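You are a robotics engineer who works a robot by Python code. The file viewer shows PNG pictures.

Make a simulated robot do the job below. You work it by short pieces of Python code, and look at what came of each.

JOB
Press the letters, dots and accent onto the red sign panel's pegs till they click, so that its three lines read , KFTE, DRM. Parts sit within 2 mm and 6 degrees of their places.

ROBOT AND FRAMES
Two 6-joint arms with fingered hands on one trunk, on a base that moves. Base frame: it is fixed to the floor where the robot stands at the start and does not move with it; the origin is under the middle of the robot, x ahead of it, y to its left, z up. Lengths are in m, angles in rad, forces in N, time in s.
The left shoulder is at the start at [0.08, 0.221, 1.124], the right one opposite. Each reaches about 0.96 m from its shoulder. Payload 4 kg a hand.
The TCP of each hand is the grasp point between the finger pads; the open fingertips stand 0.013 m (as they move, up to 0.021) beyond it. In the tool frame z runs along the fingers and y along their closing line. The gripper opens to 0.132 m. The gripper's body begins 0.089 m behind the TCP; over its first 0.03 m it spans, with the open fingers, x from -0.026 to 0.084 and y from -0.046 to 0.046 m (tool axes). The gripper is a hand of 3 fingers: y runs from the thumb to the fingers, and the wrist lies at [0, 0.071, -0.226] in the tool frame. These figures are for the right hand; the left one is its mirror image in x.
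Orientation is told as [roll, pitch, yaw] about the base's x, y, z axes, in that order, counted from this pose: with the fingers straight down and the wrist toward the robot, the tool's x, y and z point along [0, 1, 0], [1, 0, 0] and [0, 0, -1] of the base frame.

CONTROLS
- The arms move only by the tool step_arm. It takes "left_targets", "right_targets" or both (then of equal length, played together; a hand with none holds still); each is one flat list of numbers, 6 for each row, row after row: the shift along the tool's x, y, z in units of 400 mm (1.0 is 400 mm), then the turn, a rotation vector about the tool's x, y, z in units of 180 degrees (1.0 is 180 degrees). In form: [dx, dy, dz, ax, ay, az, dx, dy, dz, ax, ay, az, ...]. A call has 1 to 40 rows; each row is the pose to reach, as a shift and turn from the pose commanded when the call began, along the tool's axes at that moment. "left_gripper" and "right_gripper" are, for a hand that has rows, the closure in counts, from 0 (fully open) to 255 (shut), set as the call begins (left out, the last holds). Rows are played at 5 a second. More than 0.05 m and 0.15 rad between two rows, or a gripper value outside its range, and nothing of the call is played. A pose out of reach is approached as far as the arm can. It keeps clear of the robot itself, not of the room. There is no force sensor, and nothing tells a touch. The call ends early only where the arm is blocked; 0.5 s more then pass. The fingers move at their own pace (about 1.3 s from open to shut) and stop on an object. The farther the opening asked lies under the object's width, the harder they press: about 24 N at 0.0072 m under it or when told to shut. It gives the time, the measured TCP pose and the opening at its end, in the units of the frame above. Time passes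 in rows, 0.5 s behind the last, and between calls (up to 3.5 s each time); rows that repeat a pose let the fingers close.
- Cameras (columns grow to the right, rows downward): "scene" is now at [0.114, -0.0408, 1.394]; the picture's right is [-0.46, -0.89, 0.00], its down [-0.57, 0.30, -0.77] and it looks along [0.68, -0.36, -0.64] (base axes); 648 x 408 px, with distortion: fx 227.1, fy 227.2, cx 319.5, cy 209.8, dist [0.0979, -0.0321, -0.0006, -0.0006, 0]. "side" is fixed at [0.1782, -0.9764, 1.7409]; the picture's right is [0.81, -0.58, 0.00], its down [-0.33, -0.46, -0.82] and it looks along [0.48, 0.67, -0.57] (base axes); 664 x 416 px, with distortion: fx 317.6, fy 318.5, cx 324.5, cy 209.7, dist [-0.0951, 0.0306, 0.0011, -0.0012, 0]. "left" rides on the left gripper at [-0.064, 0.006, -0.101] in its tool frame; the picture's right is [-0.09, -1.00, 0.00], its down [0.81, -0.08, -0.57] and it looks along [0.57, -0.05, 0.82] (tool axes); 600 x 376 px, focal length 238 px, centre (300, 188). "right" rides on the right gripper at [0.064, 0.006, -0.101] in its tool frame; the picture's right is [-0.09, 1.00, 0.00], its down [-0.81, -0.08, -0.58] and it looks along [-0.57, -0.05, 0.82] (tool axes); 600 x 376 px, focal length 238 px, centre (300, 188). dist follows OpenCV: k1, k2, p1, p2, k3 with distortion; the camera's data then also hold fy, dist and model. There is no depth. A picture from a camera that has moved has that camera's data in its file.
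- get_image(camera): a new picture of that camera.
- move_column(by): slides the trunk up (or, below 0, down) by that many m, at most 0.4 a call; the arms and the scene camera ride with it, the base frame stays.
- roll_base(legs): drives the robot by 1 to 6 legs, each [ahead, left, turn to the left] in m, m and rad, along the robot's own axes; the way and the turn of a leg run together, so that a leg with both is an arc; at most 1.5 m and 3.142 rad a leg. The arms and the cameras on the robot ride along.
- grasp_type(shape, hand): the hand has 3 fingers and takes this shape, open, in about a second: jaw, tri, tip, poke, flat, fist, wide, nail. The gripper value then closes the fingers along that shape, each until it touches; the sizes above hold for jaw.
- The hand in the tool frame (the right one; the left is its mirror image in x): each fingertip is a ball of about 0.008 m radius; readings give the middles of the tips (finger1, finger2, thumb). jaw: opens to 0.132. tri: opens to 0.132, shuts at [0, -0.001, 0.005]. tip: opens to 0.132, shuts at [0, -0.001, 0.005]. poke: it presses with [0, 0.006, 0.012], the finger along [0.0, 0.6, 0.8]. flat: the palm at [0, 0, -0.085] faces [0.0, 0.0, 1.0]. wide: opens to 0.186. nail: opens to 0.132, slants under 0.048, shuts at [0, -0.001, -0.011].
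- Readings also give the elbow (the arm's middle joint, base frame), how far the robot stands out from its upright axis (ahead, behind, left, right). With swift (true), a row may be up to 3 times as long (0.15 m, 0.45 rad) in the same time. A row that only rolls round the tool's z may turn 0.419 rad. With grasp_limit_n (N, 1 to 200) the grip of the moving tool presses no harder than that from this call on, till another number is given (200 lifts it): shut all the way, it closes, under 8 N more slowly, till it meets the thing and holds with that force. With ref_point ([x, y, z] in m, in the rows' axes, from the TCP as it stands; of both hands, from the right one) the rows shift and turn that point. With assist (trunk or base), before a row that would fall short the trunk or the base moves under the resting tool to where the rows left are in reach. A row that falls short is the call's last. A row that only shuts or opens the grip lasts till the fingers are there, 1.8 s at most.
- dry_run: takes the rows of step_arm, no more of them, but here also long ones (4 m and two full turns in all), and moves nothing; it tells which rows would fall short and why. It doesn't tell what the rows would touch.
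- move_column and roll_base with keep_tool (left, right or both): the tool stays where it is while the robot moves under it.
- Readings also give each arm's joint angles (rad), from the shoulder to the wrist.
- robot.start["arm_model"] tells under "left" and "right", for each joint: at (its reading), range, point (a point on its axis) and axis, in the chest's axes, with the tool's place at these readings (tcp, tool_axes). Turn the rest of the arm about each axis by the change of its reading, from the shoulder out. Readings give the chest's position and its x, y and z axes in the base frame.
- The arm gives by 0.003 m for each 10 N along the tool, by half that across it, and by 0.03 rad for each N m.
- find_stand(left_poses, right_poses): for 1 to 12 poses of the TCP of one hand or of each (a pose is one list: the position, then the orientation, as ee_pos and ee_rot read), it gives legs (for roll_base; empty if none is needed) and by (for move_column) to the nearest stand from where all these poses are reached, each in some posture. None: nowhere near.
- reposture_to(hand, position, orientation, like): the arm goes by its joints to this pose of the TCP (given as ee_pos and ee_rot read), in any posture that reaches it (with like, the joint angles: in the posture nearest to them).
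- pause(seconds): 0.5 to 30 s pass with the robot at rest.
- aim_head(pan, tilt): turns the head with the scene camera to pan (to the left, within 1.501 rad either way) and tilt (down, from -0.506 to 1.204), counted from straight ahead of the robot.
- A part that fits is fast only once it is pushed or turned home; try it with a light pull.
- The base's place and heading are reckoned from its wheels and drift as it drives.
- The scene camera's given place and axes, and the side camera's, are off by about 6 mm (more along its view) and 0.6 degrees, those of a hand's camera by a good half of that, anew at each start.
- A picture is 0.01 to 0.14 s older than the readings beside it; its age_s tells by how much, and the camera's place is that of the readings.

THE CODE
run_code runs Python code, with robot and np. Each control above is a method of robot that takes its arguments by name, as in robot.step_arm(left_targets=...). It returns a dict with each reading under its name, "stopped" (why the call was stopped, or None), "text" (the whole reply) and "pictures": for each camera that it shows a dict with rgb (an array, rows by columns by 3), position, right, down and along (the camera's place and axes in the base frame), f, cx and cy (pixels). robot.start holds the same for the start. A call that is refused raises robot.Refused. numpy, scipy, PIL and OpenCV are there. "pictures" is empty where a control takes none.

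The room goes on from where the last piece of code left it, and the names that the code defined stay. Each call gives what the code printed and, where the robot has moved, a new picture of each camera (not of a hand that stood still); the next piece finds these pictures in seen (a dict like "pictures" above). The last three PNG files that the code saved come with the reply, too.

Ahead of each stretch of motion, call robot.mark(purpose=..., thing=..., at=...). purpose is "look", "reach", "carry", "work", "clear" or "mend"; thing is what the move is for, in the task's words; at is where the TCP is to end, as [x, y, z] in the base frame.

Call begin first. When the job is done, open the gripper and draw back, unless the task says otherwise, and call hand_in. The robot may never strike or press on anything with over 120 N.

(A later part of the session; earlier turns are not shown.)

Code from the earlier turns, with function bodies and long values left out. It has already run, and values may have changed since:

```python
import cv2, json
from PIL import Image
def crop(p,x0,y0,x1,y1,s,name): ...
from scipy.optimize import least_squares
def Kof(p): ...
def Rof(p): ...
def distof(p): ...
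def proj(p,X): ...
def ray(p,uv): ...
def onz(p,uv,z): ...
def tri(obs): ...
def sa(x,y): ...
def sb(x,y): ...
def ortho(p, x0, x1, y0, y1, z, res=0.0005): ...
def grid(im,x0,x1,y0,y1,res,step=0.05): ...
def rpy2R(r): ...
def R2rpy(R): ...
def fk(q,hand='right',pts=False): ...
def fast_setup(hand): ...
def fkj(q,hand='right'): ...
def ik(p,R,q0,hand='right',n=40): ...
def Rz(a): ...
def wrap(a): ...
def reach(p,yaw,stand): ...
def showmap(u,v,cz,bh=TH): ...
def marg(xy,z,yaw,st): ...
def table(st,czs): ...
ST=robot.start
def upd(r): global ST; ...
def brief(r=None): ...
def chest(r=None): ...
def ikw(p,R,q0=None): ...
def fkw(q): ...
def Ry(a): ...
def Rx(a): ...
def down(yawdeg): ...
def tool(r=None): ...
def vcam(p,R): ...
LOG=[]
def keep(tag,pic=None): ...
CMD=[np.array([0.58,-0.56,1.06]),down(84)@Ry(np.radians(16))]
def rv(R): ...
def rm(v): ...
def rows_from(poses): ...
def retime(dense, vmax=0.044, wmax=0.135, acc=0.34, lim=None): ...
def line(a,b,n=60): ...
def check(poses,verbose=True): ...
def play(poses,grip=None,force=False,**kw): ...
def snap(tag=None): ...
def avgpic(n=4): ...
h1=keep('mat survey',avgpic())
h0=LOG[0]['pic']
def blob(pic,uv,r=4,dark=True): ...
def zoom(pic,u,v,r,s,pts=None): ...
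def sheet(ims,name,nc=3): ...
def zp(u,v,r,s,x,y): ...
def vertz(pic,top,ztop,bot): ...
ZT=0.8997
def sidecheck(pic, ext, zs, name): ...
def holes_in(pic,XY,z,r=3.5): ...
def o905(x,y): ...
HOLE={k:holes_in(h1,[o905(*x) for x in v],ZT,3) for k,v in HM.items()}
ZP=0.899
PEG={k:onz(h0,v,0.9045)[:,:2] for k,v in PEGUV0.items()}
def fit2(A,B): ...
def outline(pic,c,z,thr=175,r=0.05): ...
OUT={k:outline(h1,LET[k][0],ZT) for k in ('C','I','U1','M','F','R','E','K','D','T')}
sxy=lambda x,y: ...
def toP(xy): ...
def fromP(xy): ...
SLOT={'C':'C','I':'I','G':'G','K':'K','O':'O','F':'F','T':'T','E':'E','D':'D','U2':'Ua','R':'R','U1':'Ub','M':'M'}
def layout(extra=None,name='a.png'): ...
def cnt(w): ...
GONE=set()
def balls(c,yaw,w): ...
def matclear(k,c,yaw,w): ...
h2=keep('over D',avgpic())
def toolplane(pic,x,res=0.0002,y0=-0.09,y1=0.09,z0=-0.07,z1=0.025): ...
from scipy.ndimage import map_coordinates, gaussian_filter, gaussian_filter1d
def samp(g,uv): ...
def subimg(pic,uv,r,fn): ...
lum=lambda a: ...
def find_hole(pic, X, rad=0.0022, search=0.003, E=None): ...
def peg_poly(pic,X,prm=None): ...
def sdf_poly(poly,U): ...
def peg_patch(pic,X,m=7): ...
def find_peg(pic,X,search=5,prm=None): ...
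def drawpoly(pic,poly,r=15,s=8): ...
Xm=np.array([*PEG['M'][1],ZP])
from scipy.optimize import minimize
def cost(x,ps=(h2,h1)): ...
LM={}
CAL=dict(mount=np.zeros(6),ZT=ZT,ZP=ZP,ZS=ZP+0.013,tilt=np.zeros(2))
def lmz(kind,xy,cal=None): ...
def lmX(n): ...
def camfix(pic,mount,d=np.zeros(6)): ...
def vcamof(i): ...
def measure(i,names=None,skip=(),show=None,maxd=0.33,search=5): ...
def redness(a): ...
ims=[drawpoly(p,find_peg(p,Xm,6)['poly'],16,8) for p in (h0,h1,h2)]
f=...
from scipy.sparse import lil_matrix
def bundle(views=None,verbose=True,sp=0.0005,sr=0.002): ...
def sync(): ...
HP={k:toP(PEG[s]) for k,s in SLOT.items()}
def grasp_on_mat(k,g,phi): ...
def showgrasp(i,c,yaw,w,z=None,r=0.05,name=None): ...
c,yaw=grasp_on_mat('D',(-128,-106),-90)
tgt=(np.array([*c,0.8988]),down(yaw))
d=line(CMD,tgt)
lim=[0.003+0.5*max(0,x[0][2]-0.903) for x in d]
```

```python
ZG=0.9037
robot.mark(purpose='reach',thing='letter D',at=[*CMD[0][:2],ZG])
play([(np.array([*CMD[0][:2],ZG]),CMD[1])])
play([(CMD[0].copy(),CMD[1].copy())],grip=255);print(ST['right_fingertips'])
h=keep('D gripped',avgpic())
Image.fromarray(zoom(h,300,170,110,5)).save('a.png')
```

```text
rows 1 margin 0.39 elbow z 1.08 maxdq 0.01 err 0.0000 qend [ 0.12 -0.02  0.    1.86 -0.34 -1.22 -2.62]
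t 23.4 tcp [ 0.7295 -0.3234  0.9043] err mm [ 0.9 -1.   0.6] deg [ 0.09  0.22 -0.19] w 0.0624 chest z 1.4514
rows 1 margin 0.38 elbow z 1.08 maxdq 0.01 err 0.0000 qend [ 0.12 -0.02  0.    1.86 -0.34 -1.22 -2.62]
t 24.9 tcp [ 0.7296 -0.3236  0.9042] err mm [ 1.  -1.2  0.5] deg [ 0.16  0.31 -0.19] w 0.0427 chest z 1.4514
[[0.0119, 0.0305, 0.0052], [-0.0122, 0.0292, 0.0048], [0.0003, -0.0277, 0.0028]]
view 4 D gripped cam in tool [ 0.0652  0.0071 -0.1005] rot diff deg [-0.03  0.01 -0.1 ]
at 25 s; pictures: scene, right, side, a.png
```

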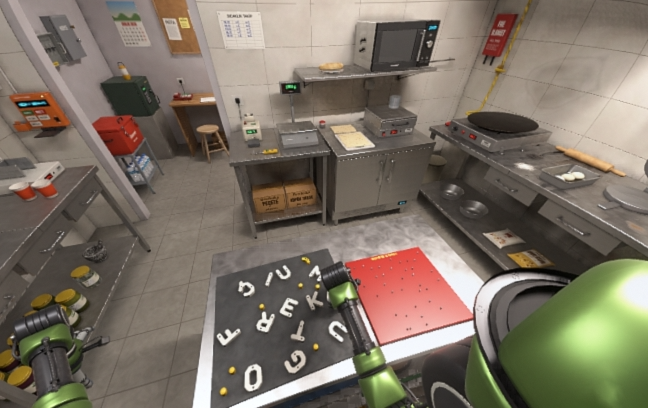

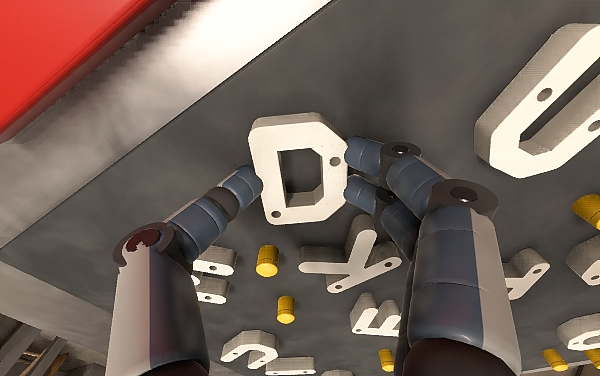

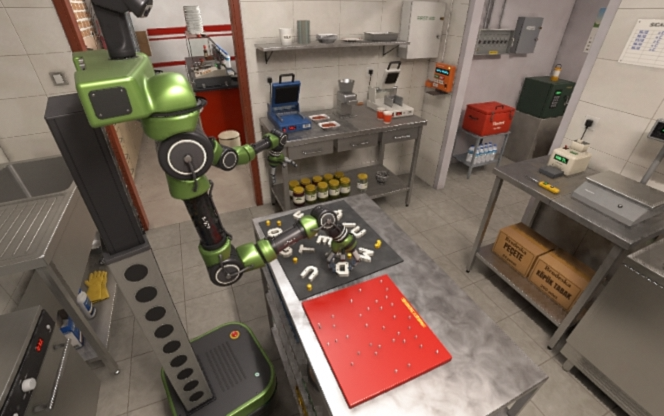

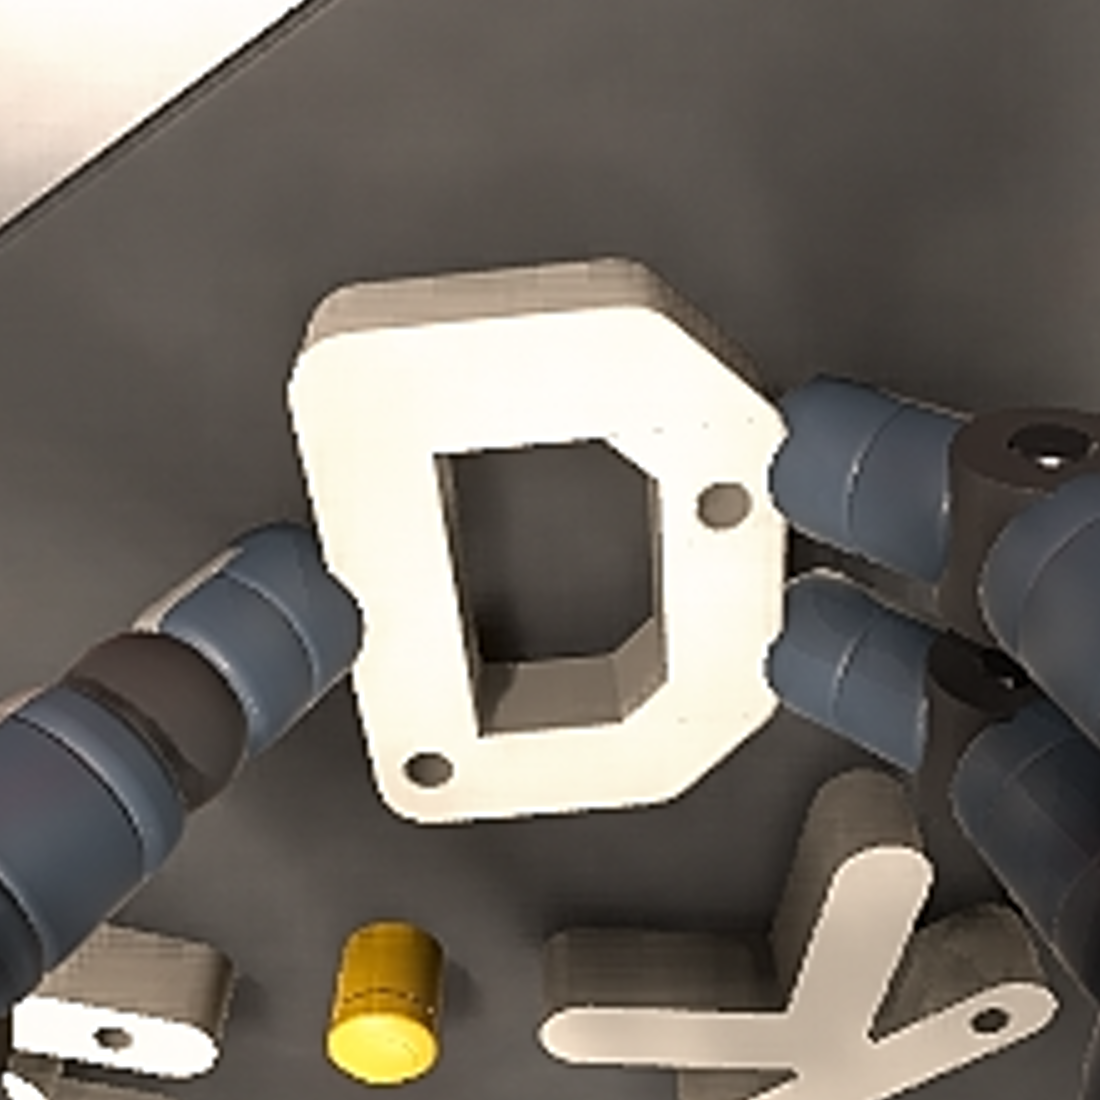

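```python
import inspect
def edge_search(g,uv,nrm,rng=3.0):
    s=np.arange(-rng-1,rng+1.01,0.125)
    U=uv[:,None,:]+s[None,:,None]*nrm[:,None,:]
    V=map_coordinates(g,[U[...,1],U[...,0]],order=3,mode='nearest')
    G=-(V[:,8:]-V[:,:-8]);sc=s[4:-4]      # drop going outward, per px
    W=G*np.exp(-0.5*(sc/(rng*1.2))**2);j=W.argmax(1);jj=np.clip(j,1,G.shape[1]-2);r=np.arange(len(uv))
    a,b,c=G[r,jj-1],G[r,jj],G[r,jj+1];off=np.clip(0.5*(a-c)/np.minimum(a-2*b+c,-1e-6),-1,1)
    inside=V[r,np.clip(jj+4-12,0,None)]
    return sc[jj]+off*0.125,b,inside,(j==jj)
def gimg(pic,chan):
    a=pic['rgb'].astype(float)
    return gaussian_filter(lum(a),0.6)
def img_normals(cam,P,N3):
    uv=proj(cam,P);T3=np.cross(N3[1],N3[0]);t=proj(cam,P+T3*1e-4)-uv;t/=np.linalg.norm(t,axis=1,keepdims=True)
    n=np.c_[t[:,1],-t[:,0]];o=proj(cam,P+N3[0]*1e-4)-uv
    return uv,n*np.sign((n*o).sum(1))[:,None]
def template(i,k,thr=None,z=None,c=None,r=0.05,holes=True,minarea=1500,name=None):
    cam=vcamof(i);c=HOLE[k].mean(0) if c is None else np.array(c);z=z or lmz('mat',c);res=0.0002;ext=(c[0]-r,c[0]+r,c[1]-r,c[1]+r)
    o=ortho(cam,*ext,z,res);g=cv2.GaussianBlur(lum(o.astype(np.float32)).astype(np.float32),(0,0),2)
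    H=[find_hole(cam,[*x,z],0.0027)['X'][:2] for x in HOLE[k]] if holes else []
    px=lambda x:(int((ext[3]-x[1])/res),int((ext[1]-x[0])/res))
    seed=[(px(x)[0]+a,px(x)[1]+b) for x in H for a,b in((21,0),(-21,0),(0,21),(0,-21))] or [px(c)]
    wl=np.median([g[b,a] for a,b in seed]);thr=thr or wl-42
    n,lab=cv2.connectedComponents((g>thr).astype(np.uint8));L=np.bincount([lab[b,a] for a,b in seed]+[0]);L[0]=0
    m=(lab==L.argmax()).astype(np.uint8)
    cs,_=cv2.findContours(m,cv2.RETR_CCOMP,cv2.CHAIN_APPROX_NONE);P=[];N=[];CS=[]
    for x in sorted(cs,key=lambda x:-len(x)):
        if cv2.contourArea(x)<minarea: continue
        x=gaussian_filter1d(x[:,0,:].astype(float),4,axis=0,mode='wrap');t=np.roll(x,-4,0)-np.roll(x,4,0);t/=np.linalg.norm(t,axis=1,keepdims=True)
        nn=np.c_[t[:,1],-t[:,0]];q=np.clip(np.round(x+4*nn).astype(int),0,m.shape[0]-1)
        if m[q[:,1],q[:,0]].mean()>.5: nn=-nn
        XY=np.c_[ext[1]-x[:,1]*res,ext[3]-x[:,0]*res];CS.append(XY);P.append(XY[::4]);N.append(np.c_[-nn[:,1],-nn[:,0]][::4])
    P=np.vstack(P);N=np.vstack(N);P3=np.c_[P,np.full(len(P),z)];N3=np.c_[N,np.zeros(len(N))]
    uv,nn=img_normals(cam,P3,(N3,np.array([0,0,1.])));s,gr,ins,ok=edge_search(gimg(cam,0),uv,nn,1.5)
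    ok&=gr>14;P=onz(cam,uv+s[:,None]*nn,z)[:,:2]
    org=np.mean(H,0) if holes else P[ok].mean(0)
    T=dict(k=k,P=P[ok]-org,N=N[ok],H=np.array(H)-org if holes else None,org=np.r_[org,z],CS=[x-org for x in CS])
    for x in P[ok]: cv2.circle(o,px(x),1,(0,200,0),-1)
    for x in H: cv2.circle(o,px(x),14,(255,0,0),1)
    T['im']=o
    if name: Image.fromarray(o).save(name)
    return T
def fitpose(T,cam,pose,rng=(6,3,1.5,1.2),prior=None,useholes=True):
    # pose: (t,R) of the part's top face in the base frame
    t,R=pose[0].copy(),pose[1].copy();g=gimg(cam,0);P=np.c_[T['P'],np.zeros(len(T['P']))];N=np.c_[T['N'],np.zeros(len(P))];bias=0;hs=[]
    for it,rg in enumerate(rng):
        uv,nn=img_normals(cam,P@R.T+t,(N@R.T,R[:,2]));s,gr,ins,ok=edge_search(g,uv,nn,rg)
        ok&=(gr>12)&(ins>0.72*np.percentile(ins,70));tg=uv+s[:,None]*nn;hs=[]
        if T['H'] is not None and useholes and it>0:
            for hh in T['H']:
                f=find_hole(cam,R@[*hh,0]+t,0.0027,0.0012,R.T[:2])
                if f and f['n']>=28 and f['rms']<0.2 and f['con']>40: hs.append((np.r_[hh,0],f['uv']))
        def res(x):
            R1=rm(x[3:6])@R;t1=t+x[:3]
            e=(((proj(cam,P[ok]@R1.T+t1)-tg[ok])*nn[ok]).sum(1)+x[6])/0.25
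            eh=[(proj(cam,R1@a+t1)[0]-b)/0.06 for a,b in hs]
            pr=prior or (0.003,0.06)
            pe=np.r_[(t1-pose[0])[2]/pr[0],rv(R1@pose[1].T)[:2]/pr[1],x[6]/0.2]
            return np.concatenate([e,*eh,pe])
        f=least_squares(res,np.r_[np.zeros(6),bias],loss='cauchy' if it else 'soft_l1',f_scale=1.0 if it>1 else 3,x_scale=[1e-3]*3+[1e-2]*3+[.3])
        t=t+f.x[:3];R=rm(f.x[3:6])@R;bias=f.x[6]
    e=f.fun[:ok.sum()]*.25
    info=dict(n=int(ok.sum()),inl=int((np.abs(e)<.5).sum()),mad=round(float(np.median(np.abs(e))),3),bias=round(float(bias),2),holes=len(hs),herr=[np.round(proj(cam,R@a+t)[0]-b,2).tolist() for a,b in hs])
    return (t,R),info
def campose(cam): return np.array(cam['position']),Rof(cam).T
def rel(a,b): return a[1].T@(b[0]-a[0]),a[1].T@b[1]
def comp(a,b): return a[0]+a[1]@b[0],a[1]@b[1]
def inv(a): return -a[1].T@a[0],a[1].T
def drawfit(T,cam,pose,pegs=(),r=100,s=5):
    c=proj(cam,pose[0])[0];im=zoom(cam,c[0],c[1],r,s);f=lambda X:((proj(cam,X)-c+r)*s*16).astype(np.int32)
    for x in f(np.c_[T['P'],np.zeros(len(T['P']))]@pose[1].T+pose[0]): cv2.circle(im,tuple(int(a) for a in x),16,(0,200,0),-1,cv2.LINE_AA,4)
    an=np.linspace(0,6.283,24);ring=np.c_[np.cos(an),np.sin(an),0*an]
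    if T['H'] is not None:
        for hh in T['H']: cv2.polylines(im,[f((ring*.0028+[*hh,0])@pose[1].T+pose[0])],True,(0,0,255),1,cv2.LINE_AA,4)
    for X in pegs: cv2.polylines(im,[((peg_poly(cam,X)-c+r)*s*16).astype(np.int32)],True,(0,255,255),1,cv2.LINE_AA,4)
    return im
# fix the letters' top height from the touch
_b=inspect.getsource if False else None
ZTOUCH=0.9017
def bundle(views=None,verbose=True,sp=0.0005,sr=0.002):
    views=[i for i in (views if views is not None else range(len(LOG))) if LOG[i].get('obs')]
    names=sorted({n for i in views for n in LOG[i]['obs']});ni={n:j for j,n in enumerate(names)}
    x0=np.r_[CAL['mount'],CAL['ZT'],CAL['ZP'],CAL['ZS'],CAL['tilt'],np.concatenate([LOG[i].get('d',np.zeros(6)) for i in views]),np.concatenate([LM[n]['xy'] for n in names])]
    nv=len(views);o=11+6*nv;kz={'mat':0,'peg':1,'set':2};D=[]
    for i in views:
        ob=LOG[i]['obs'];ns=list(ob);pic=LOG[i]['pic']
        D.append((np.array([ni[n] for n in ns]),np.array([kz[LM[n]['kind']] for n in ns]),np.array([ob[n][0] for n in ns]),np.array([ob[n][1] for n in ns]),Rof(pic).T,np.array(pic['position'])))
    xy0=x0[o:].copy()
    links=[(ni['m_%s_0'%k],ni['m_%s_1'%k],ni['p_%s_0'%s],ni['p_%s_1'%s]) for k,s in SLOT.items() if all(a in ni for a in('m_%s_0'%k,'m_%s_1'%k,'p_%s_0'%s,'p_%s_1'%s))]
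    def res(x):
        XY=x[o:].reshape(-1,2);zs=np.array([x[6],x[7]+.0055,x[8]]);Rm=cv2.Rodrigues(x[3:6])[0];out=[]
        for j,(idx,kk,uv,sg,Rc,pos) in enumerate(D):
            d=x[11+6*j:17+6*j];M=cv2.Rodrigues(d[3:])[0]@Rc@Rm
            X=np.c_[XY[idx],zs[kk]+(XY[idx]-[.7,-.4])@x[9:11]];Xc=(X-(pos+Rc@x[:3]+d[:3]))@M
            r=((238.5*Xc[:,:2]/Xc[:,2:]+[300,188]-uv)/sg[:,None]).ravel()
            out.append(np.sign(r)*np.sqrt(2*4*(np.sqrt(1+r*r/4)-1)));out.append(np.r_[d[:3]/sp,d[3:]/sr])
        out.append(np.r_[x[:3]/0.003,x[3:6]/0.006,x[9:11]/0.002,(x[8]-x[7]-0.013)/0.001,(x[6]-ZTOUCH)/0.0003])
        out.append((x[o:]-xy0)/0.02)
        out.append(np.array([(np.linalg.norm(XY[a]-XY[b])-np.linalg.norm(XY[c]-XY[d]))/0.00015 for a,b,c,d in links]))
        return np.concatenate(out)
    r0=res(x0);Sp=lil_matrix((len(r0),len(x0)),dtype=int);r=0;rows=[]
    for j,(idx,kk,uv,sg,Rc,pos) in enumerate(D):
        n=2*len(idx);Sp[r:r+n,:11]=1;Sp[r:r+n+6,11+6*j:17+6*j]=1;rows.append((r,n))
        for a,b in enumerate(idx): Sp[r+2*a:r+2*a+2,o+2*b:o+2*b+2]=1
        r+=n+6
    Sp[r:r+10,:11]=1;r+=10
    for a in range(len(xy0)): Sp[r+a,o+a]=1
    r+=len(xy0)
    for a,l in enumerate(links):
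        for b in l: Sp[r+a,o+2*b:o+2*b+2]=1
    from scipy.optimize._numdiff import approx_derivative,group_columns
    Sp=Sp.tocsr();grp=group_columns(Sp);x=x0.copy()
    for it in range(8):
        J=approx_derivative(res,x,method='2-point',abs_step=1e-7,sparsity=(Sp,grp));rr=res(x);H=(J.T@J).toarray()
        dx=-np.linalg.solve(H,J.T@rr);x=x+dx
        if np.abs(dx).max()<2e-5: break
    sd=np.sqrt(np.diag(np.linalg.inv(H)));rr=res(x)
    CAL.update(mount=x[:6],ZT=x[6],ZP=x[7],ZS=x[8],tilt=x[9:11])
    for j,i in enumerate(views): LOG[i]['d']=x[11+6*j:17+6*j];LOG[i]['res']=dict(zip(LOG[i]['obs'],rr[rows[j][0]:sum(rows[j])].reshape(-1,2)))
    for n,j in ni.items(): LM[n]['xy']=x[o+2*j:o+2*j+2];LM[n]['sd']=sd[o+2*j:o+2*j+2]
    if verbose:
        print('mount',np.round(x[:3]*1e3,2),np.round(np.degrees(x[3:6]),2),'ZT %.4f ZP %.4f ZS %.4f'%tuple(x[6:9]),'tilt',np.round(x[9:11],4))
        for j,i in list(enumerate(views))[-int(verbose):]:
            e=rr[rows[j][0]:sum(rows[j])];print(' view',i,LOG[i]['tag'],'n',len(e)//2,'rms %.2f'%np.sqrt((e**2).mean()),'d mm',np.round(LOG[i]['d'][:3]*1e3,2),'deg',np.round(np.degrees(LOG[i]['d'][3:]),2),[n for n,v in LOG[i]['res'].items() if np.abs(v).max()>2.5])
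    sync()
measure(4,skip=('m_D',));bundle(verbose=2)
TD=template(3,'D');TD2=template(2,'D')
for i in (2,3,4):
    ps,info=fitpose(TD,vcamof(i),(TD['org'],np.eye(3)));print(i,np.round((ps[0]-TD['org'])*1e3,2),np.round(np.degrees(rv(ps[1])),2),info)
ps2,info=fitpose(TD2,vcamof(4),(TD2['org'],np.eye(3)));print(np.round((ps2[0]-TD2['org'])*1e3,2),np.round(np.degrees(rv(ps2[1])),2),info)
sheet([TD['im'],drawfit(TD,vcamof(4),ps,r=62.5,s=4)],'a.png',2)
```

```text
mount [ 0.34 -0.78 -2.01] [-0.4   0.11 -0.09] ZT 0.9017 ZP 0.9012 ZS 0.9142 tilt [-0.0005  0.0006]
 view 3 at D n 6 rms 0.22 d mm [-0.11 -0.79 -0.07] deg [-0.06 -0.    0.05] []
 view 4 D gripped n 4 rms 0.12 d mm [ 0.27 -0.44  0.22] deg [-0.01 -0.06 -0.03] []
2 [ 0.   -0.03  0.01] [-0.1   0.1  -0.01] {'n': 314, 'inl': 313, 'mad': 0.127, 'bias': 0.06, 'holes': 2, 'herr': [[-0.01, 0.0], [0.05, -0.02]]}
3 [-0. -0.  0.] [-0.01 -0.   -0.  ] {'n': 314, 'inl': 314, 'mad': 0.005, 'bias': 0.0, 'holes': 2, 'herr': [[0.0, -0.0], [-0.0, -0.0]]}
4 [ 1.21 -0.51  0.72] [-1.08 -1.48  1.05] {'n': 292, 'inl': 282, 'mad': 0.121, 'bias': -0.03, 'holes': 2, 'herr': [[0.02, -0.01], [0.0, 0.02]]}
[ 1.24 -0.47  0.64] [-0.94 -1.54  1.04] {'n': 291, 'inl': 264, 'mad': 0.134, 'bias': -0.06, 'holes': 2, 'herr': [[-0.01, -0.02], [-0.09, 0.01]]}
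Traceback (most recent call last):
  File "code29", line 133, in <module>
    sheet([TD['im'],drawfit(TD,vcamof(4),ps,r=62.5,s=4)],'a.png',2)
    ~~~~~^^^^^^^^^^^^^^^^^^^^^^^^^^^^^^^^^^^^^^^^^^^^^^^^^^^^^^^^^^
  File "code16", line 11, in sheet
    Image.fromarray(np.vstack([np.hstack(ims[i:i+nc]) for i in range(0,len(ims),nc)])).save(name)
                               ~~~~~~~~~^^^^^^^^^^^^^
ValueError: all the input array dimensions except for the concatenation axis must match exactly, but along dimension 0, the array at index 0 has size 501 and the array at index 1 has size 500
at 25 s; pictures: none, as the robot has not moved
```

```python
def sheet(ims,name,nc=3):
    hh=max(i.shape[0] for i in ims);ww=max(i.shape[1] for i in ims)
    ims=[np.pad(i,((0,hh-i.shape[0]),(0,ww-i.shape[1]),(0,0))) for i in ims]
    while len(ims)%nc: ims=ims+[np.zeros_like(ims[0])]
    Image.fromarray(np.vstack([np.hstack(ims[i:i+nc]) for i in range(0,len(ims),nc)])).save(name)
def yawof(R): return np.arctan2(R[1,1],R[0,1])
def azof(p):
    c,A=chest();s=c+A@[.076,-.2215,0];return np.arctan2(p[1]-s[1],p[0]-s[0])
def sstep(x): x=np.clip(x,0,1);return x*x*(3-2*x)
def arc(a,b,zc,up=0.012,dn=0.008,n=160,j6=-1.9):
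    # rise straight, travel at height zc while turning, come down straight; leans outward where the wrist needs it
    pa,pb=a[0],b[0];L=np.linalg.norm((pb-pa)[:2]);u=np.r_[(pb-pa)[:2],0]/max(L,1e-9);Z=np.array([0,0,1.])
    ra,rb=wrap(yawof(a[1])-azof(pa)),wrap(yawof(b[1])-azof(pb))
    dy=(rb-ra)+azof(pb)-azof(pa)
    A=np.r_[pa[:2],max(zc,pa[2])];B=np.r_[pb[:2],max(zc,pb[2])];r=min(0.07,L/2)
    a1=pa+Z*min(up,A[2]-pa[2]);b1=pb+Z*min(dn,B[2]-pb[2]);m1=A+(B-A)*r/max(L,1e-9);m2=B-(B-A)*r/max(L,1e-9)
    t=np.linspace(0,1,40)[:,None];t2=np.linspace(0,1,10)[:,None]
    segs=[pa+(a1-pa)*t2,(1-t)**2*a1+2*t*(1-t)*A+t*t*m1,m1+(m2-m1)*np.linspace(0,1,80)[:,None],(1-t)**2*m2+2*t*(1-t)*B+t*t*b1,b1+(pb-b1)*t2]
    P=np.vstack(segs);s=np.clip((P-pa)@u/max(L,1e-9),0,1);s=0.6*s+0.4*sstep(s)
    w=rv((Rz(dy)@a[1]).T@b[1]);Rs=[Rz(dy*x)@a[1]@rm(w*x) for x in s]
    def lean(p,R,t): az=azof(p);return rm(-t*np.array([-np.sin(az),np.cos(az),0]))@R
    need=np.zeros(len(P));q=np.array(ST['right_joint angles']);ii=list(range(0,len(P),3))
    for i in ii:
        t=0
        while True:
            q1,e,m,_=ikw(P[i],lean(P[i],Rs[i],t),q)
            if (q1[5]>j6 and e<1e-3) or t>0.8 or s[i]<0.01 or s[i]>0.99: break
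            t+=0.03
        need[i]=t;q=q1
    if need.max()>0:
        sm=np.average(s,weights=need+1e-12);sm=np.clip(sm,.2,.8)
        sh=np.where(s<sm,np.sin(np.pi/2*s/sm),np.sin(np.pi/2*(1-s)/(1-sm)))
        amp=max(need[i]/max(sh[i],0.15) for i in ii);print('lean %.0f deg'%np.degrees(amp))
        Rs=[lean(p,R,amp*x) for p,R,x in zip(P,Rs,sh)]
    return list(zip(P,Rs))
def slowlim(d,za=None,zb=None):
    # slow near the start and end heights
    n=len(d);return [min(0.05,0.004+0.7*min(np.linalg.norm(x[0]-d[0][0])+(0 if za else 1),np.linalg.norm(x[0]-d[-1][0])+(0 if zb else 1))) for x in d]
def slotpose(T,dz):
    th,R,t=fit2(T['H'],PEG[SLOT[T['k']]]);return np.r_[t,lmz('peg',t)-0.0055+0.013+dz],Rz(th)
HELD=dict(T=TD,incam=rel(campose(vcamof(4)),ps),intool=rel(CMD,ps))
print(np.round(HELD['intool'][0]*1e3,1))
goal=comp(slotpose(TD,0.011+0.02),inv(HELD['intool']));print(goal[0],np.degrees(R2rpy(goal[1])))
pre=(goal[0]+goal[1]@[-0.035,0.045,0]+[0,0,0.004],goal[1])
d=arc(CMD,pre,0.957,dn=0)
GONE.add('D');LM['m_D_0']['gone']=LM['m_D_1']['gone']=True
robot.mark(purpose='carry',thing='letter D',at=(goal[0]-[0,0,0.031]).tolist())
play(retime(d,lim=slowlim(d,za=1)))
keep('D near pegs',avgpic());measure(5,show='a.png');bundle()
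```

```text
[-7.4  0.1  1.2]
[ 0.71709641 -0.73199806  0.94623112] [ 1.57637511e-02 -1.82565106e+00  7.73890506e+01]
rows 14 margin 0.33 elbow z 1.08 maxdq 0.16 err 0.0000 qend [ 0.7   0.7   0.    0.95 -0.6  -1.35 -2.01]
t 29.1 tcp [ 0.762  -0.6971  0.9516] err mm [ 0.9 -1.4 -0.1] deg [0.07 0.26 0.14] w 0.0423 chest z 1.4521
view 5 D near pegs cam in tool [ 0.065   0.0068 -0.102 ] rot diff deg [-0.19  0.03  0.01]
mount [ 0.76 -0.97 -1.84] [-0.4   0.08 -0.13] ZT 0.9017 ZP 0.9014 ZS 0.9144 tilt [-0.0002  0.0001]
 view 5 D near pegs n 7 rms 0.09 d mm [ 0.02 -0.1  -0.32] deg [-0.01  0.01 -0.01] []
at 29 s; pictures: scene, right, side, a.png
```

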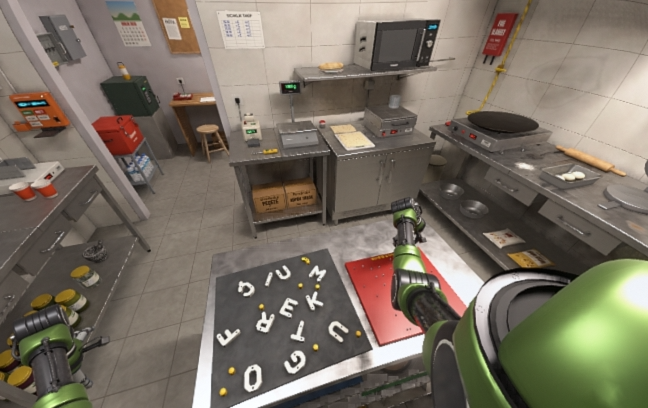

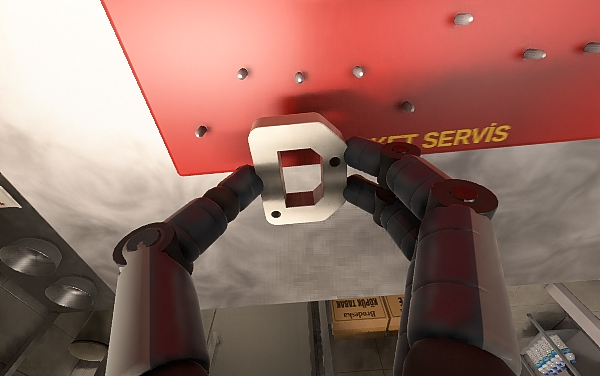

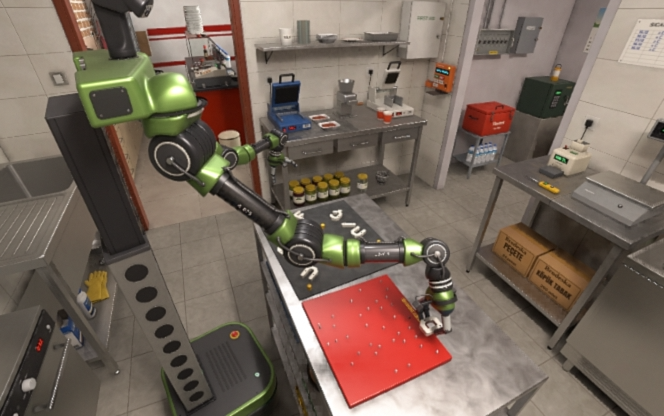

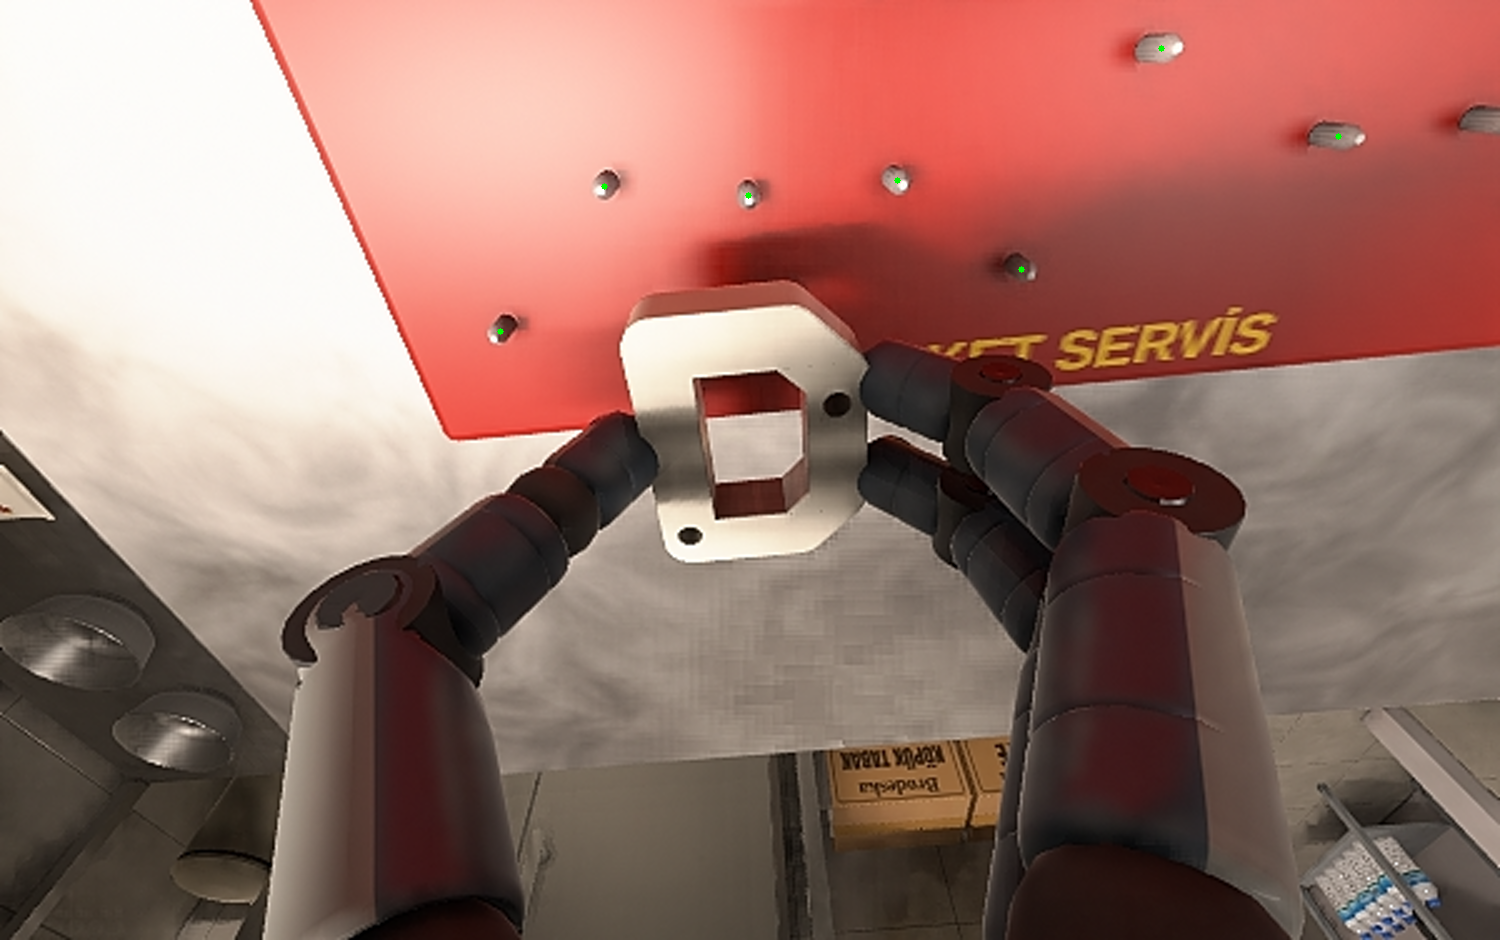

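```python
def held_check(i,update=False,rng=(2,1.5,1.2,1.2)):
    cam=vcamof(i);T=HELD['T'];p0=comp(campose(cam),HELD['incam'])
    hs=[]
    if T['H'] is not None:
        for hh in T['H']:
            X=p0[1]@[*hh,0]+p0[0];f=find_hole(cam,X,0.0027,0.0021,p0[1].T[:2])
            hs.append((np.round(CMD[1].T@(f['X']-X)*1e3,2)[:2].tolist(),round(f['rms'],2),f['n']) if f else None)
    p1,info=fitpose(T,cam,p0,rng,prior=(0.001,0.02))
    print('in hand: holes moved (tool xy, mm)',hs,'| fit shift',np.round(CMD[1].T@(p1[0]-p0[0])*1e3,2),'deg',np.round(np.degrees(CMD[1].T@rv(p1[1]@p0[1].T)),2),{k:info[k] for k in('n','inl','mad','bias','holes')})
    if update: HELD['incam']=rel(campose(cam),p1)
    return p1
def held_pose(i): return comp(campose(vcamof(i)),HELD['incam'])
def target_pose(dz): return HELD['goal'](dz) if 'goal' in HELD else slotpose(HELD['T'],dz)
def report(i):
    p=held_pose(i);g=target_pose(0);T=HELD['T'];b=p[0]-p[1][:,2]*HELD.get('th',0.013)
    HH=T['H'] if T['H'] is not None else np.zeros((1,2))
    e=[np.round((b+p[1]@[*hh,0]-g[0]-g[1]@[*hh,0])[:2]*1e3,2).tolist() for hh in HH]
    print('above seat %.2f mm'%((p[0][2]-g[0][2])*1e3),'hole-peg xy mm',e,'tilt/yaw deg',np.round(np.degrees(rv(p[1]@g[1].T)),2))
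    return p
def corrected(i,dz):
    # command that brings the held part to its slot, dz above the seat, from what view i shows
    return comp(comp(target_pose(dz),inv(held_pose(i))),CMD)
held_check(5)
goal=corrected(5,0.011+0.003);print(goal[0],np.degrees(R2rpy(goal[1])))
def swoop(a,b,dn=0.004,n=60):
    t=np.linspace(0,1,n);c=np.r_[b[0][:2],max(a[0][2],b[0][2])];b1=b[0]+[0,0,min(dn,c[2]-b[0][2])];w=rv(a[1].T@b[1])
    return [((1-s)**2*a[0]+2*s*(1-s)*c+s*s*b1,a[1]@rm(w*(2*s-s*s))) for s in t]+line((b1,b[1]),b,8)[1:]
d=swoop(CMD,goal)
play(retime(d,lim=slowlim(d,zb=1)))
keep('D over pegs',avgpic());measure(6,show='a.png');bundle();held_check(6);report(6)
```

```text
in hand: holes moved (tool xy, mm) [([-0.22, -0.12], 0.05, 32), ([-0.01, -0.06], 0.07, 32)] | fit shift [-0.21 -0.1   0.18] deg [ 0.    0.05 -0.02] {'n': 185, 'inl': 181, 'mad': 0.114, 'bias': -0.04, 'holes': 2}
[ 0.71505227 -0.73229994  0.92944448] [-0.24736661 -2.0166555  77.28799457]
rows 6 margin 0.66 elbow z 1.18 maxdq 0.03 err 0.0000 qend [ 0.8   0.67  0.    0.95 -0.57 -1.26 -2.07]
t 30.7 tcp [ 0.7174 -0.7326  0.9291] err mm [ 2.3 -0.3 -0.3] deg [-0.32  0.21  0.24] w 0.0423 chest z 1.4521
view 6 D over pegs cam in tool [ 0.0655  0.0052 -0.101 ] rot diff deg [-0.27  0.02 -0.  ]
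mount [ 0.5  -0.81 -1.99] [-0.41  0.13 -0.12] ZT 0.9017 ZP 0.9013 ZS 0.9143 tilt [-0.0003  0.0007]
 view 6 D over pegs n 5 rms 0.28 d mm [-0.19  0.18  0.51] deg [ 0.07 -0.02  0.01] []
in hand: holes moved (tool xy, mm) [([-0.33, -0.72], 0.06, 28), ([0.2, -0.65], 0.07, 32)] | fit shift [-0.2  -0.75  0.1 ] deg [-0.91  0.2   0.02] {'n': 174, 'inl': 172, 'mad': 0.109, 'bias': -0.05, 'holes': 2}
above seat 14.07 mm hole-peg xy mm [[0.21, 0.39], [0.32, 0.45]] tilt/yaw deg [-0.18 -0.14  0.15]
at 31 s; pictures: scene, right, side, a.png
```

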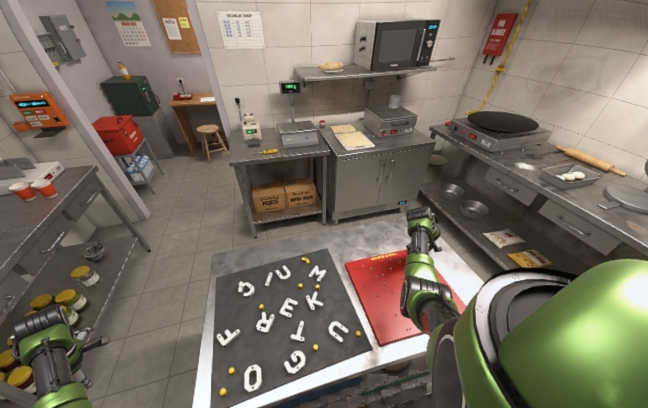

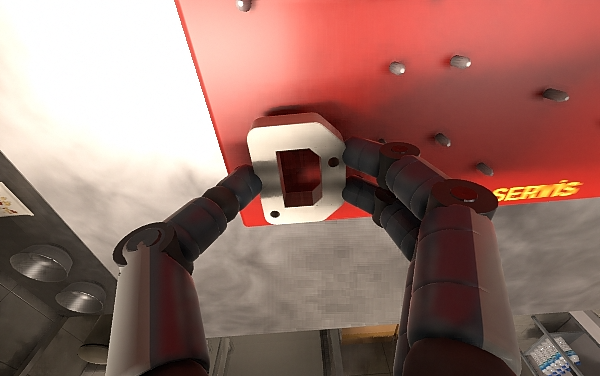

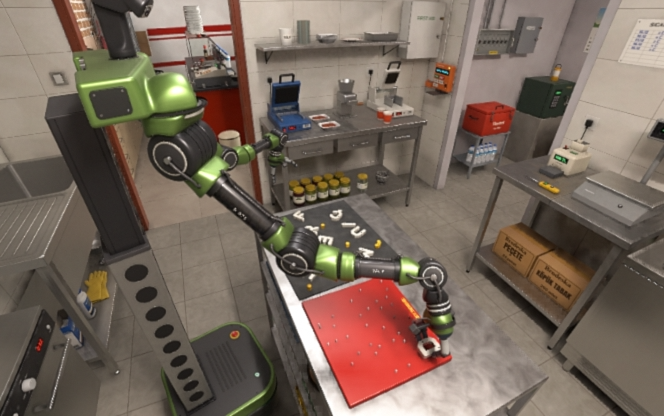

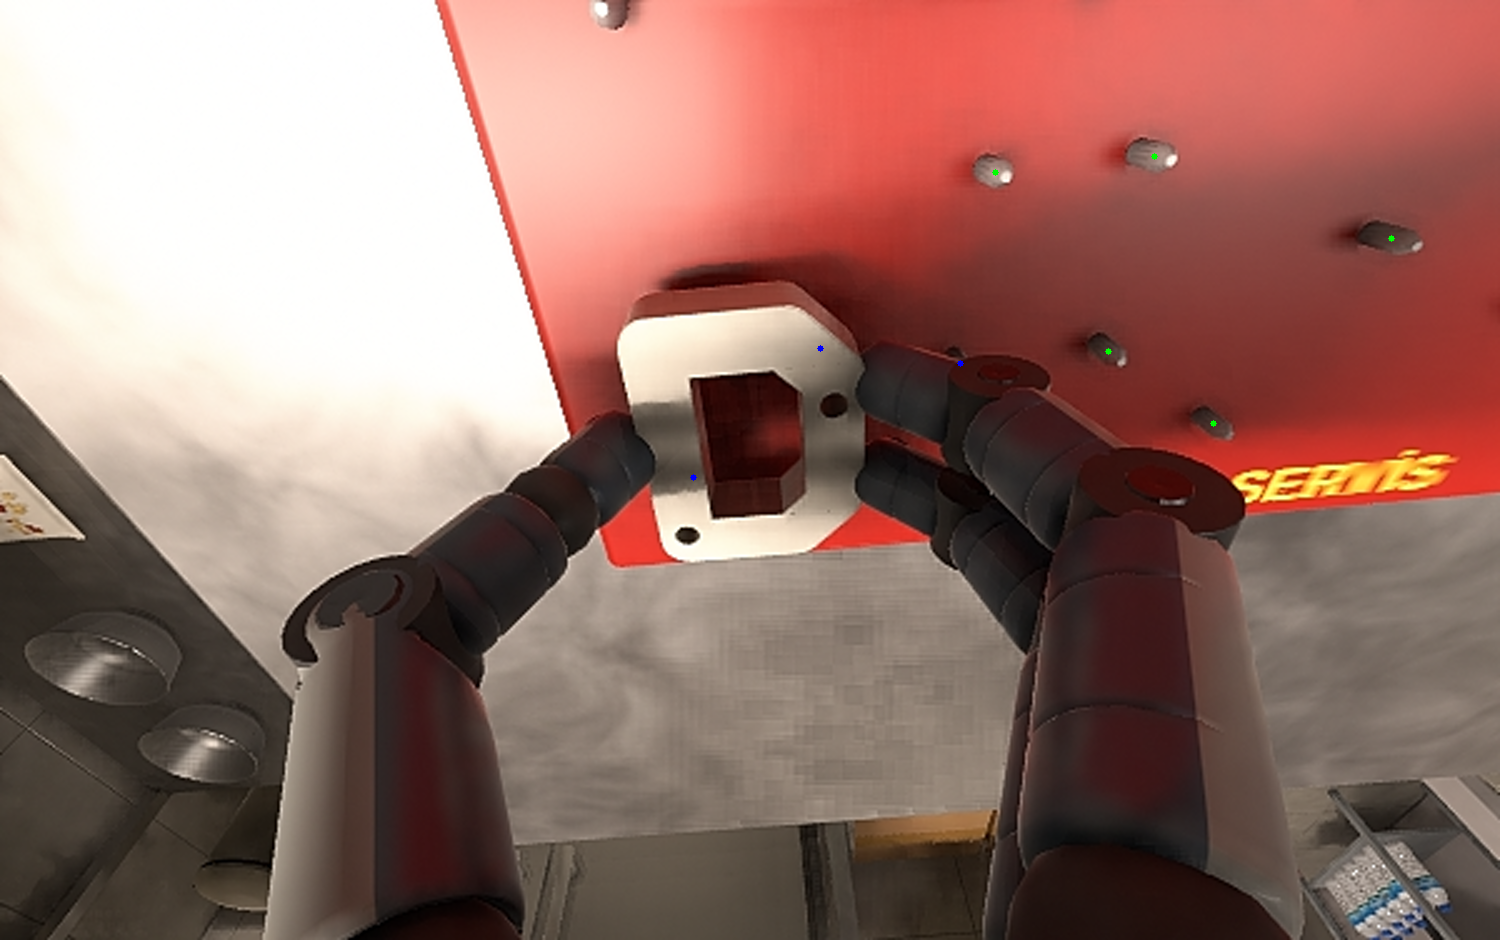

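```python
print(ST['right_fingertips'],LOG[5]['tips'].tolist())
keep('D over pegs 2',avgpic());measure(7);bundle();held_check(7,update=True);report(7)
```

```text
[[0.0121, 0.0285, 0.005], [-0.0121, 0.0292, 0.0061], [0.0003, -0.0277, 0.0028]] [[0.0119, 0.0305, 0.0052], [-0.0121, 0.0292, 0.0061], [0.0003, -0.0277, 0.0028]]
view 7 D over pegs 2 cam in tool [ 0.0655  0.0052 -0.101 ] rot diff deg [-0.27  0.02 -0.  ]
mount [ 0.37 -0.74 -2.04] [-0.41  0.14 -0.11] ZT 0.9017 ZP 0.9012 ZS 0.9142 tilt [-0.0004  0.001 ]
 view 7 D over pegs 2 n 5 rms 0.21 d mm [-0.1   0.15  0.35] deg [ 0.04 -0.02  0.01] []
in hand: holes moved (tool xy, mm) [([-0.34, -0.73], 0.06, 29), ([0.19, -0.65], 0.07, 32)] | fit shift [-0.2  -0.75  0.1 ] deg [-0.91  0.2   0.02] {'n': 174, 'inl': 172, 'mad': 0.109, 'bias': -0.05, 'holes': 2}
above seat 14.01 mm hole-peg xy mm [[0.26, -0.13], [0.36, -0.07]] tilt/yaw deg [ 0.74 -0.15  0.15]
at 31 s; pictures: none, as the robot has not moved
```

```python
g1=corrected(7,0.0115);g0=corrected(7,0.0)
poses=[g1]+line(g1,g0,5)[1:]
robot.mark(purpose='work',thing='letter D',at=g0[0].tolist())
play(poses);print(ST['right_fingertips'])
keep('D lowered',avgpic());measure(8,skip=('p_D_',),show='a.png');bundle();held_check(8,update=True);report(8)
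```

```text
rows 5 margin 0.75 elbow z 1.18 maxdq 0.02 err 0.0000 qend [ 0.79  0.66  0.    0.91 -0.59 -1.23 -2.03]
t 32.0 tcp [ 0.7142 -0.7327  0.9173] err mm [-0.6 -0.7  1.9] deg [-0.06  0.23 -0.07] w 0.0425 chest z 1.4522
[[0.0121, 0.0285, 0.005], [-0.0121, 0.0292, 0.0061], [0.0003, -0.0277, 0.0028]]
view 8 D lowered cam in tool [ 0.0629  0.0066 -0.1003] rot diff deg [-0.14  0.04  0.05]
mount [ 0.3  -0.69 -2.08] [-0.41  0.15 -0.09] ZT 0.9017 ZP 0.9012 ZS 0.9142 tilt [-0.0005  0.0011]
 view 8 D lowered n 4 rms 0.25 d mm [0.04 0.13 0.29] deg [ 0.03 -0.02 -0.03] []
in hand: holes moved (tool xy, mm) [([-0.16, -0.2], 0.09, 32), ([-0.34, -0.12], 0.19, 32)] | fit shift [-0.23 -0.11  0.02] deg [ 0.09 -0.27 -0.11] {'n': 179, 'inl': 177, 'mad': 0.121, 'bias': -0.02, 'holes': 2}
above seat 1.52 mm hole-peg xy mm [[0.3, -0.03], [0.09, -0.15]] tilt/yaw deg [-0.03 -0.18 -0.29]
at 32 s; pictures: scene, right, side, a.png
```

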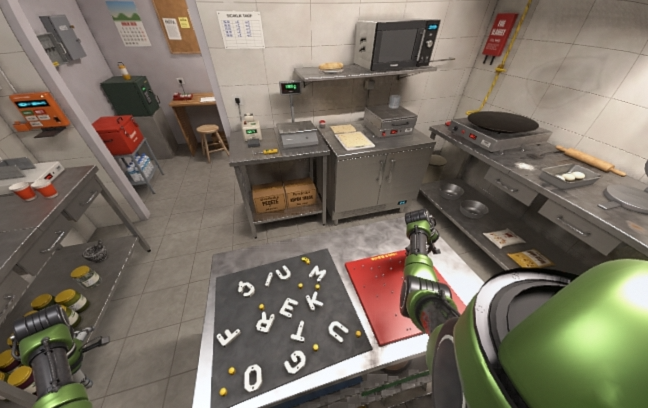

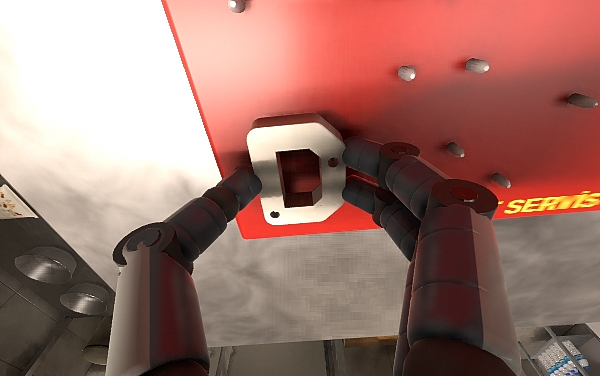

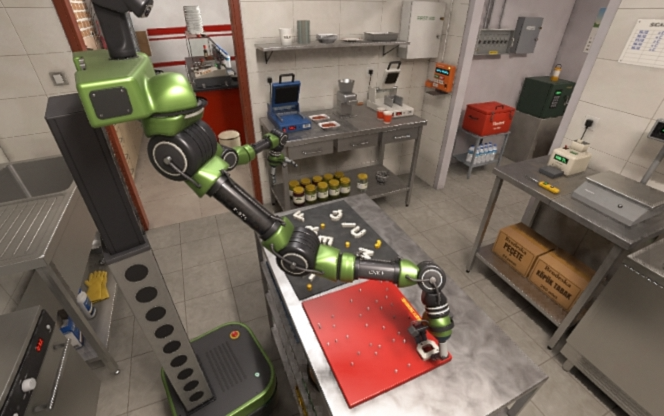

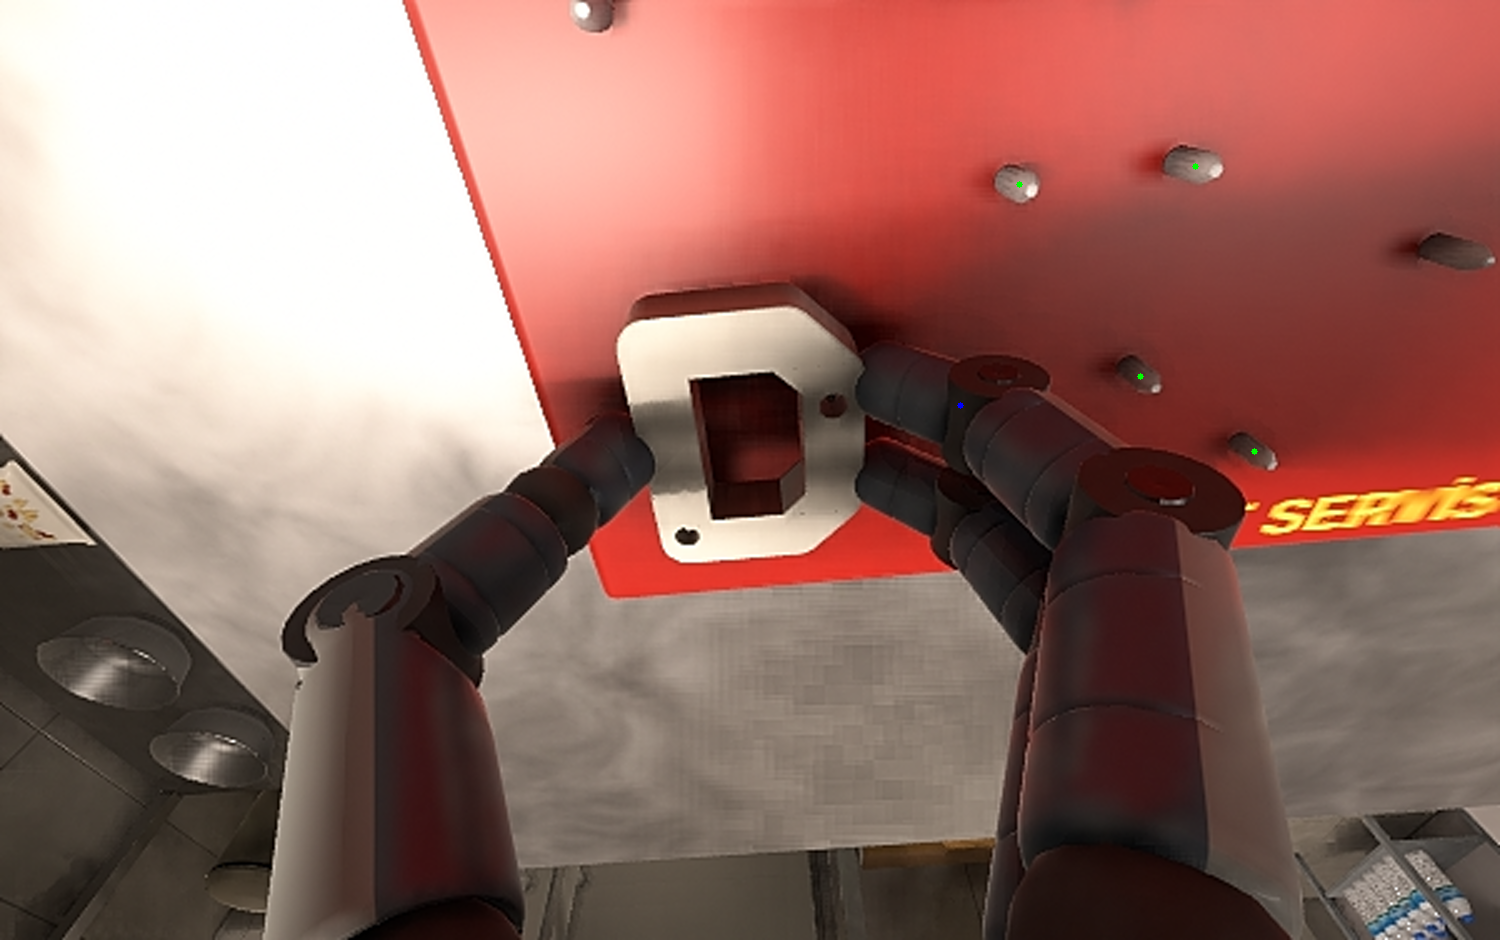

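```python
SEAT=(CMD[0].copy(),CMD[1].copy())
def dzp(p,dz): return (p[0]+[0,0,dz],p[1])
robot.mark(purpose='work',thing='letter D',at=SEAT[0].tolist())
play([dzp(SEAT,-0.0025),dzp(SEAT,-0.005)]);print(ST['right_fingertips'])
h=keep('D pressed',avgpic());measure(9,skip=('p_D_','p_Ua_0'));bundle();held_check(9,update=True);report(9)
sheet([zoom(LOG[8]['pic'],300,170,75,5),zoom(h,300,170,75,5)],'a.png',2)
```

```text
rows 2 margin 0.79 elbow z 1.18 maxdq 0.02 err 0.0000 qend [ 0.79  0.67  0.    0.89 -0.6  -1.21 -2.02]
t 32.7 tcp [ 0.7142 -0.7327  0.9168] err mm [-0.6 -0.7  6.4] deg [-0.27  0.1  -0.08] w 0.0425 chest z 1.452
[[0.0121, 0.0285, 0.005], [-0.0121, 0.0292, 0.0061], [0.0003, -0.0277, 0.0028]]
view 9 D pressed cam in tool [ 0.0639  0.0069 -0.1013] rot diff deg [-0.18  0.09  0.06]
mount [ 0.46 -0.73 -2.  ] [-0.4   0.13 -0.09] ZT 0.9017 ZP 0.9012 ZS 0.9142 tilt [-0.0004  0.0009]
 view 9 D pressed n 4 rms 0.38 d mm [ 0.7  -0.26 -0.42] deg [-0.07  0.01 -0.04] []
in hand: holes moved (tool xy, mm) [([-0.33, 0.08], 0.06, 32), ([-0.31, -0.12], 0.2, 32)] | fit shift [ 0.13  0.01 -0.63] deg [-0.18  0.2   0.05] {'n': 179, 'inl': 176, 'mad': 0.098, 'bias': -0.04, 'holes': 2}
above seat 1.71 mm hole-peg xy mm [[0.01, -0.23], [-0.26, -0.38]] tilt/yaw deg [-0.07 -0.07 -0.38]
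at 33 s; pictures: scene, side, a.png
```

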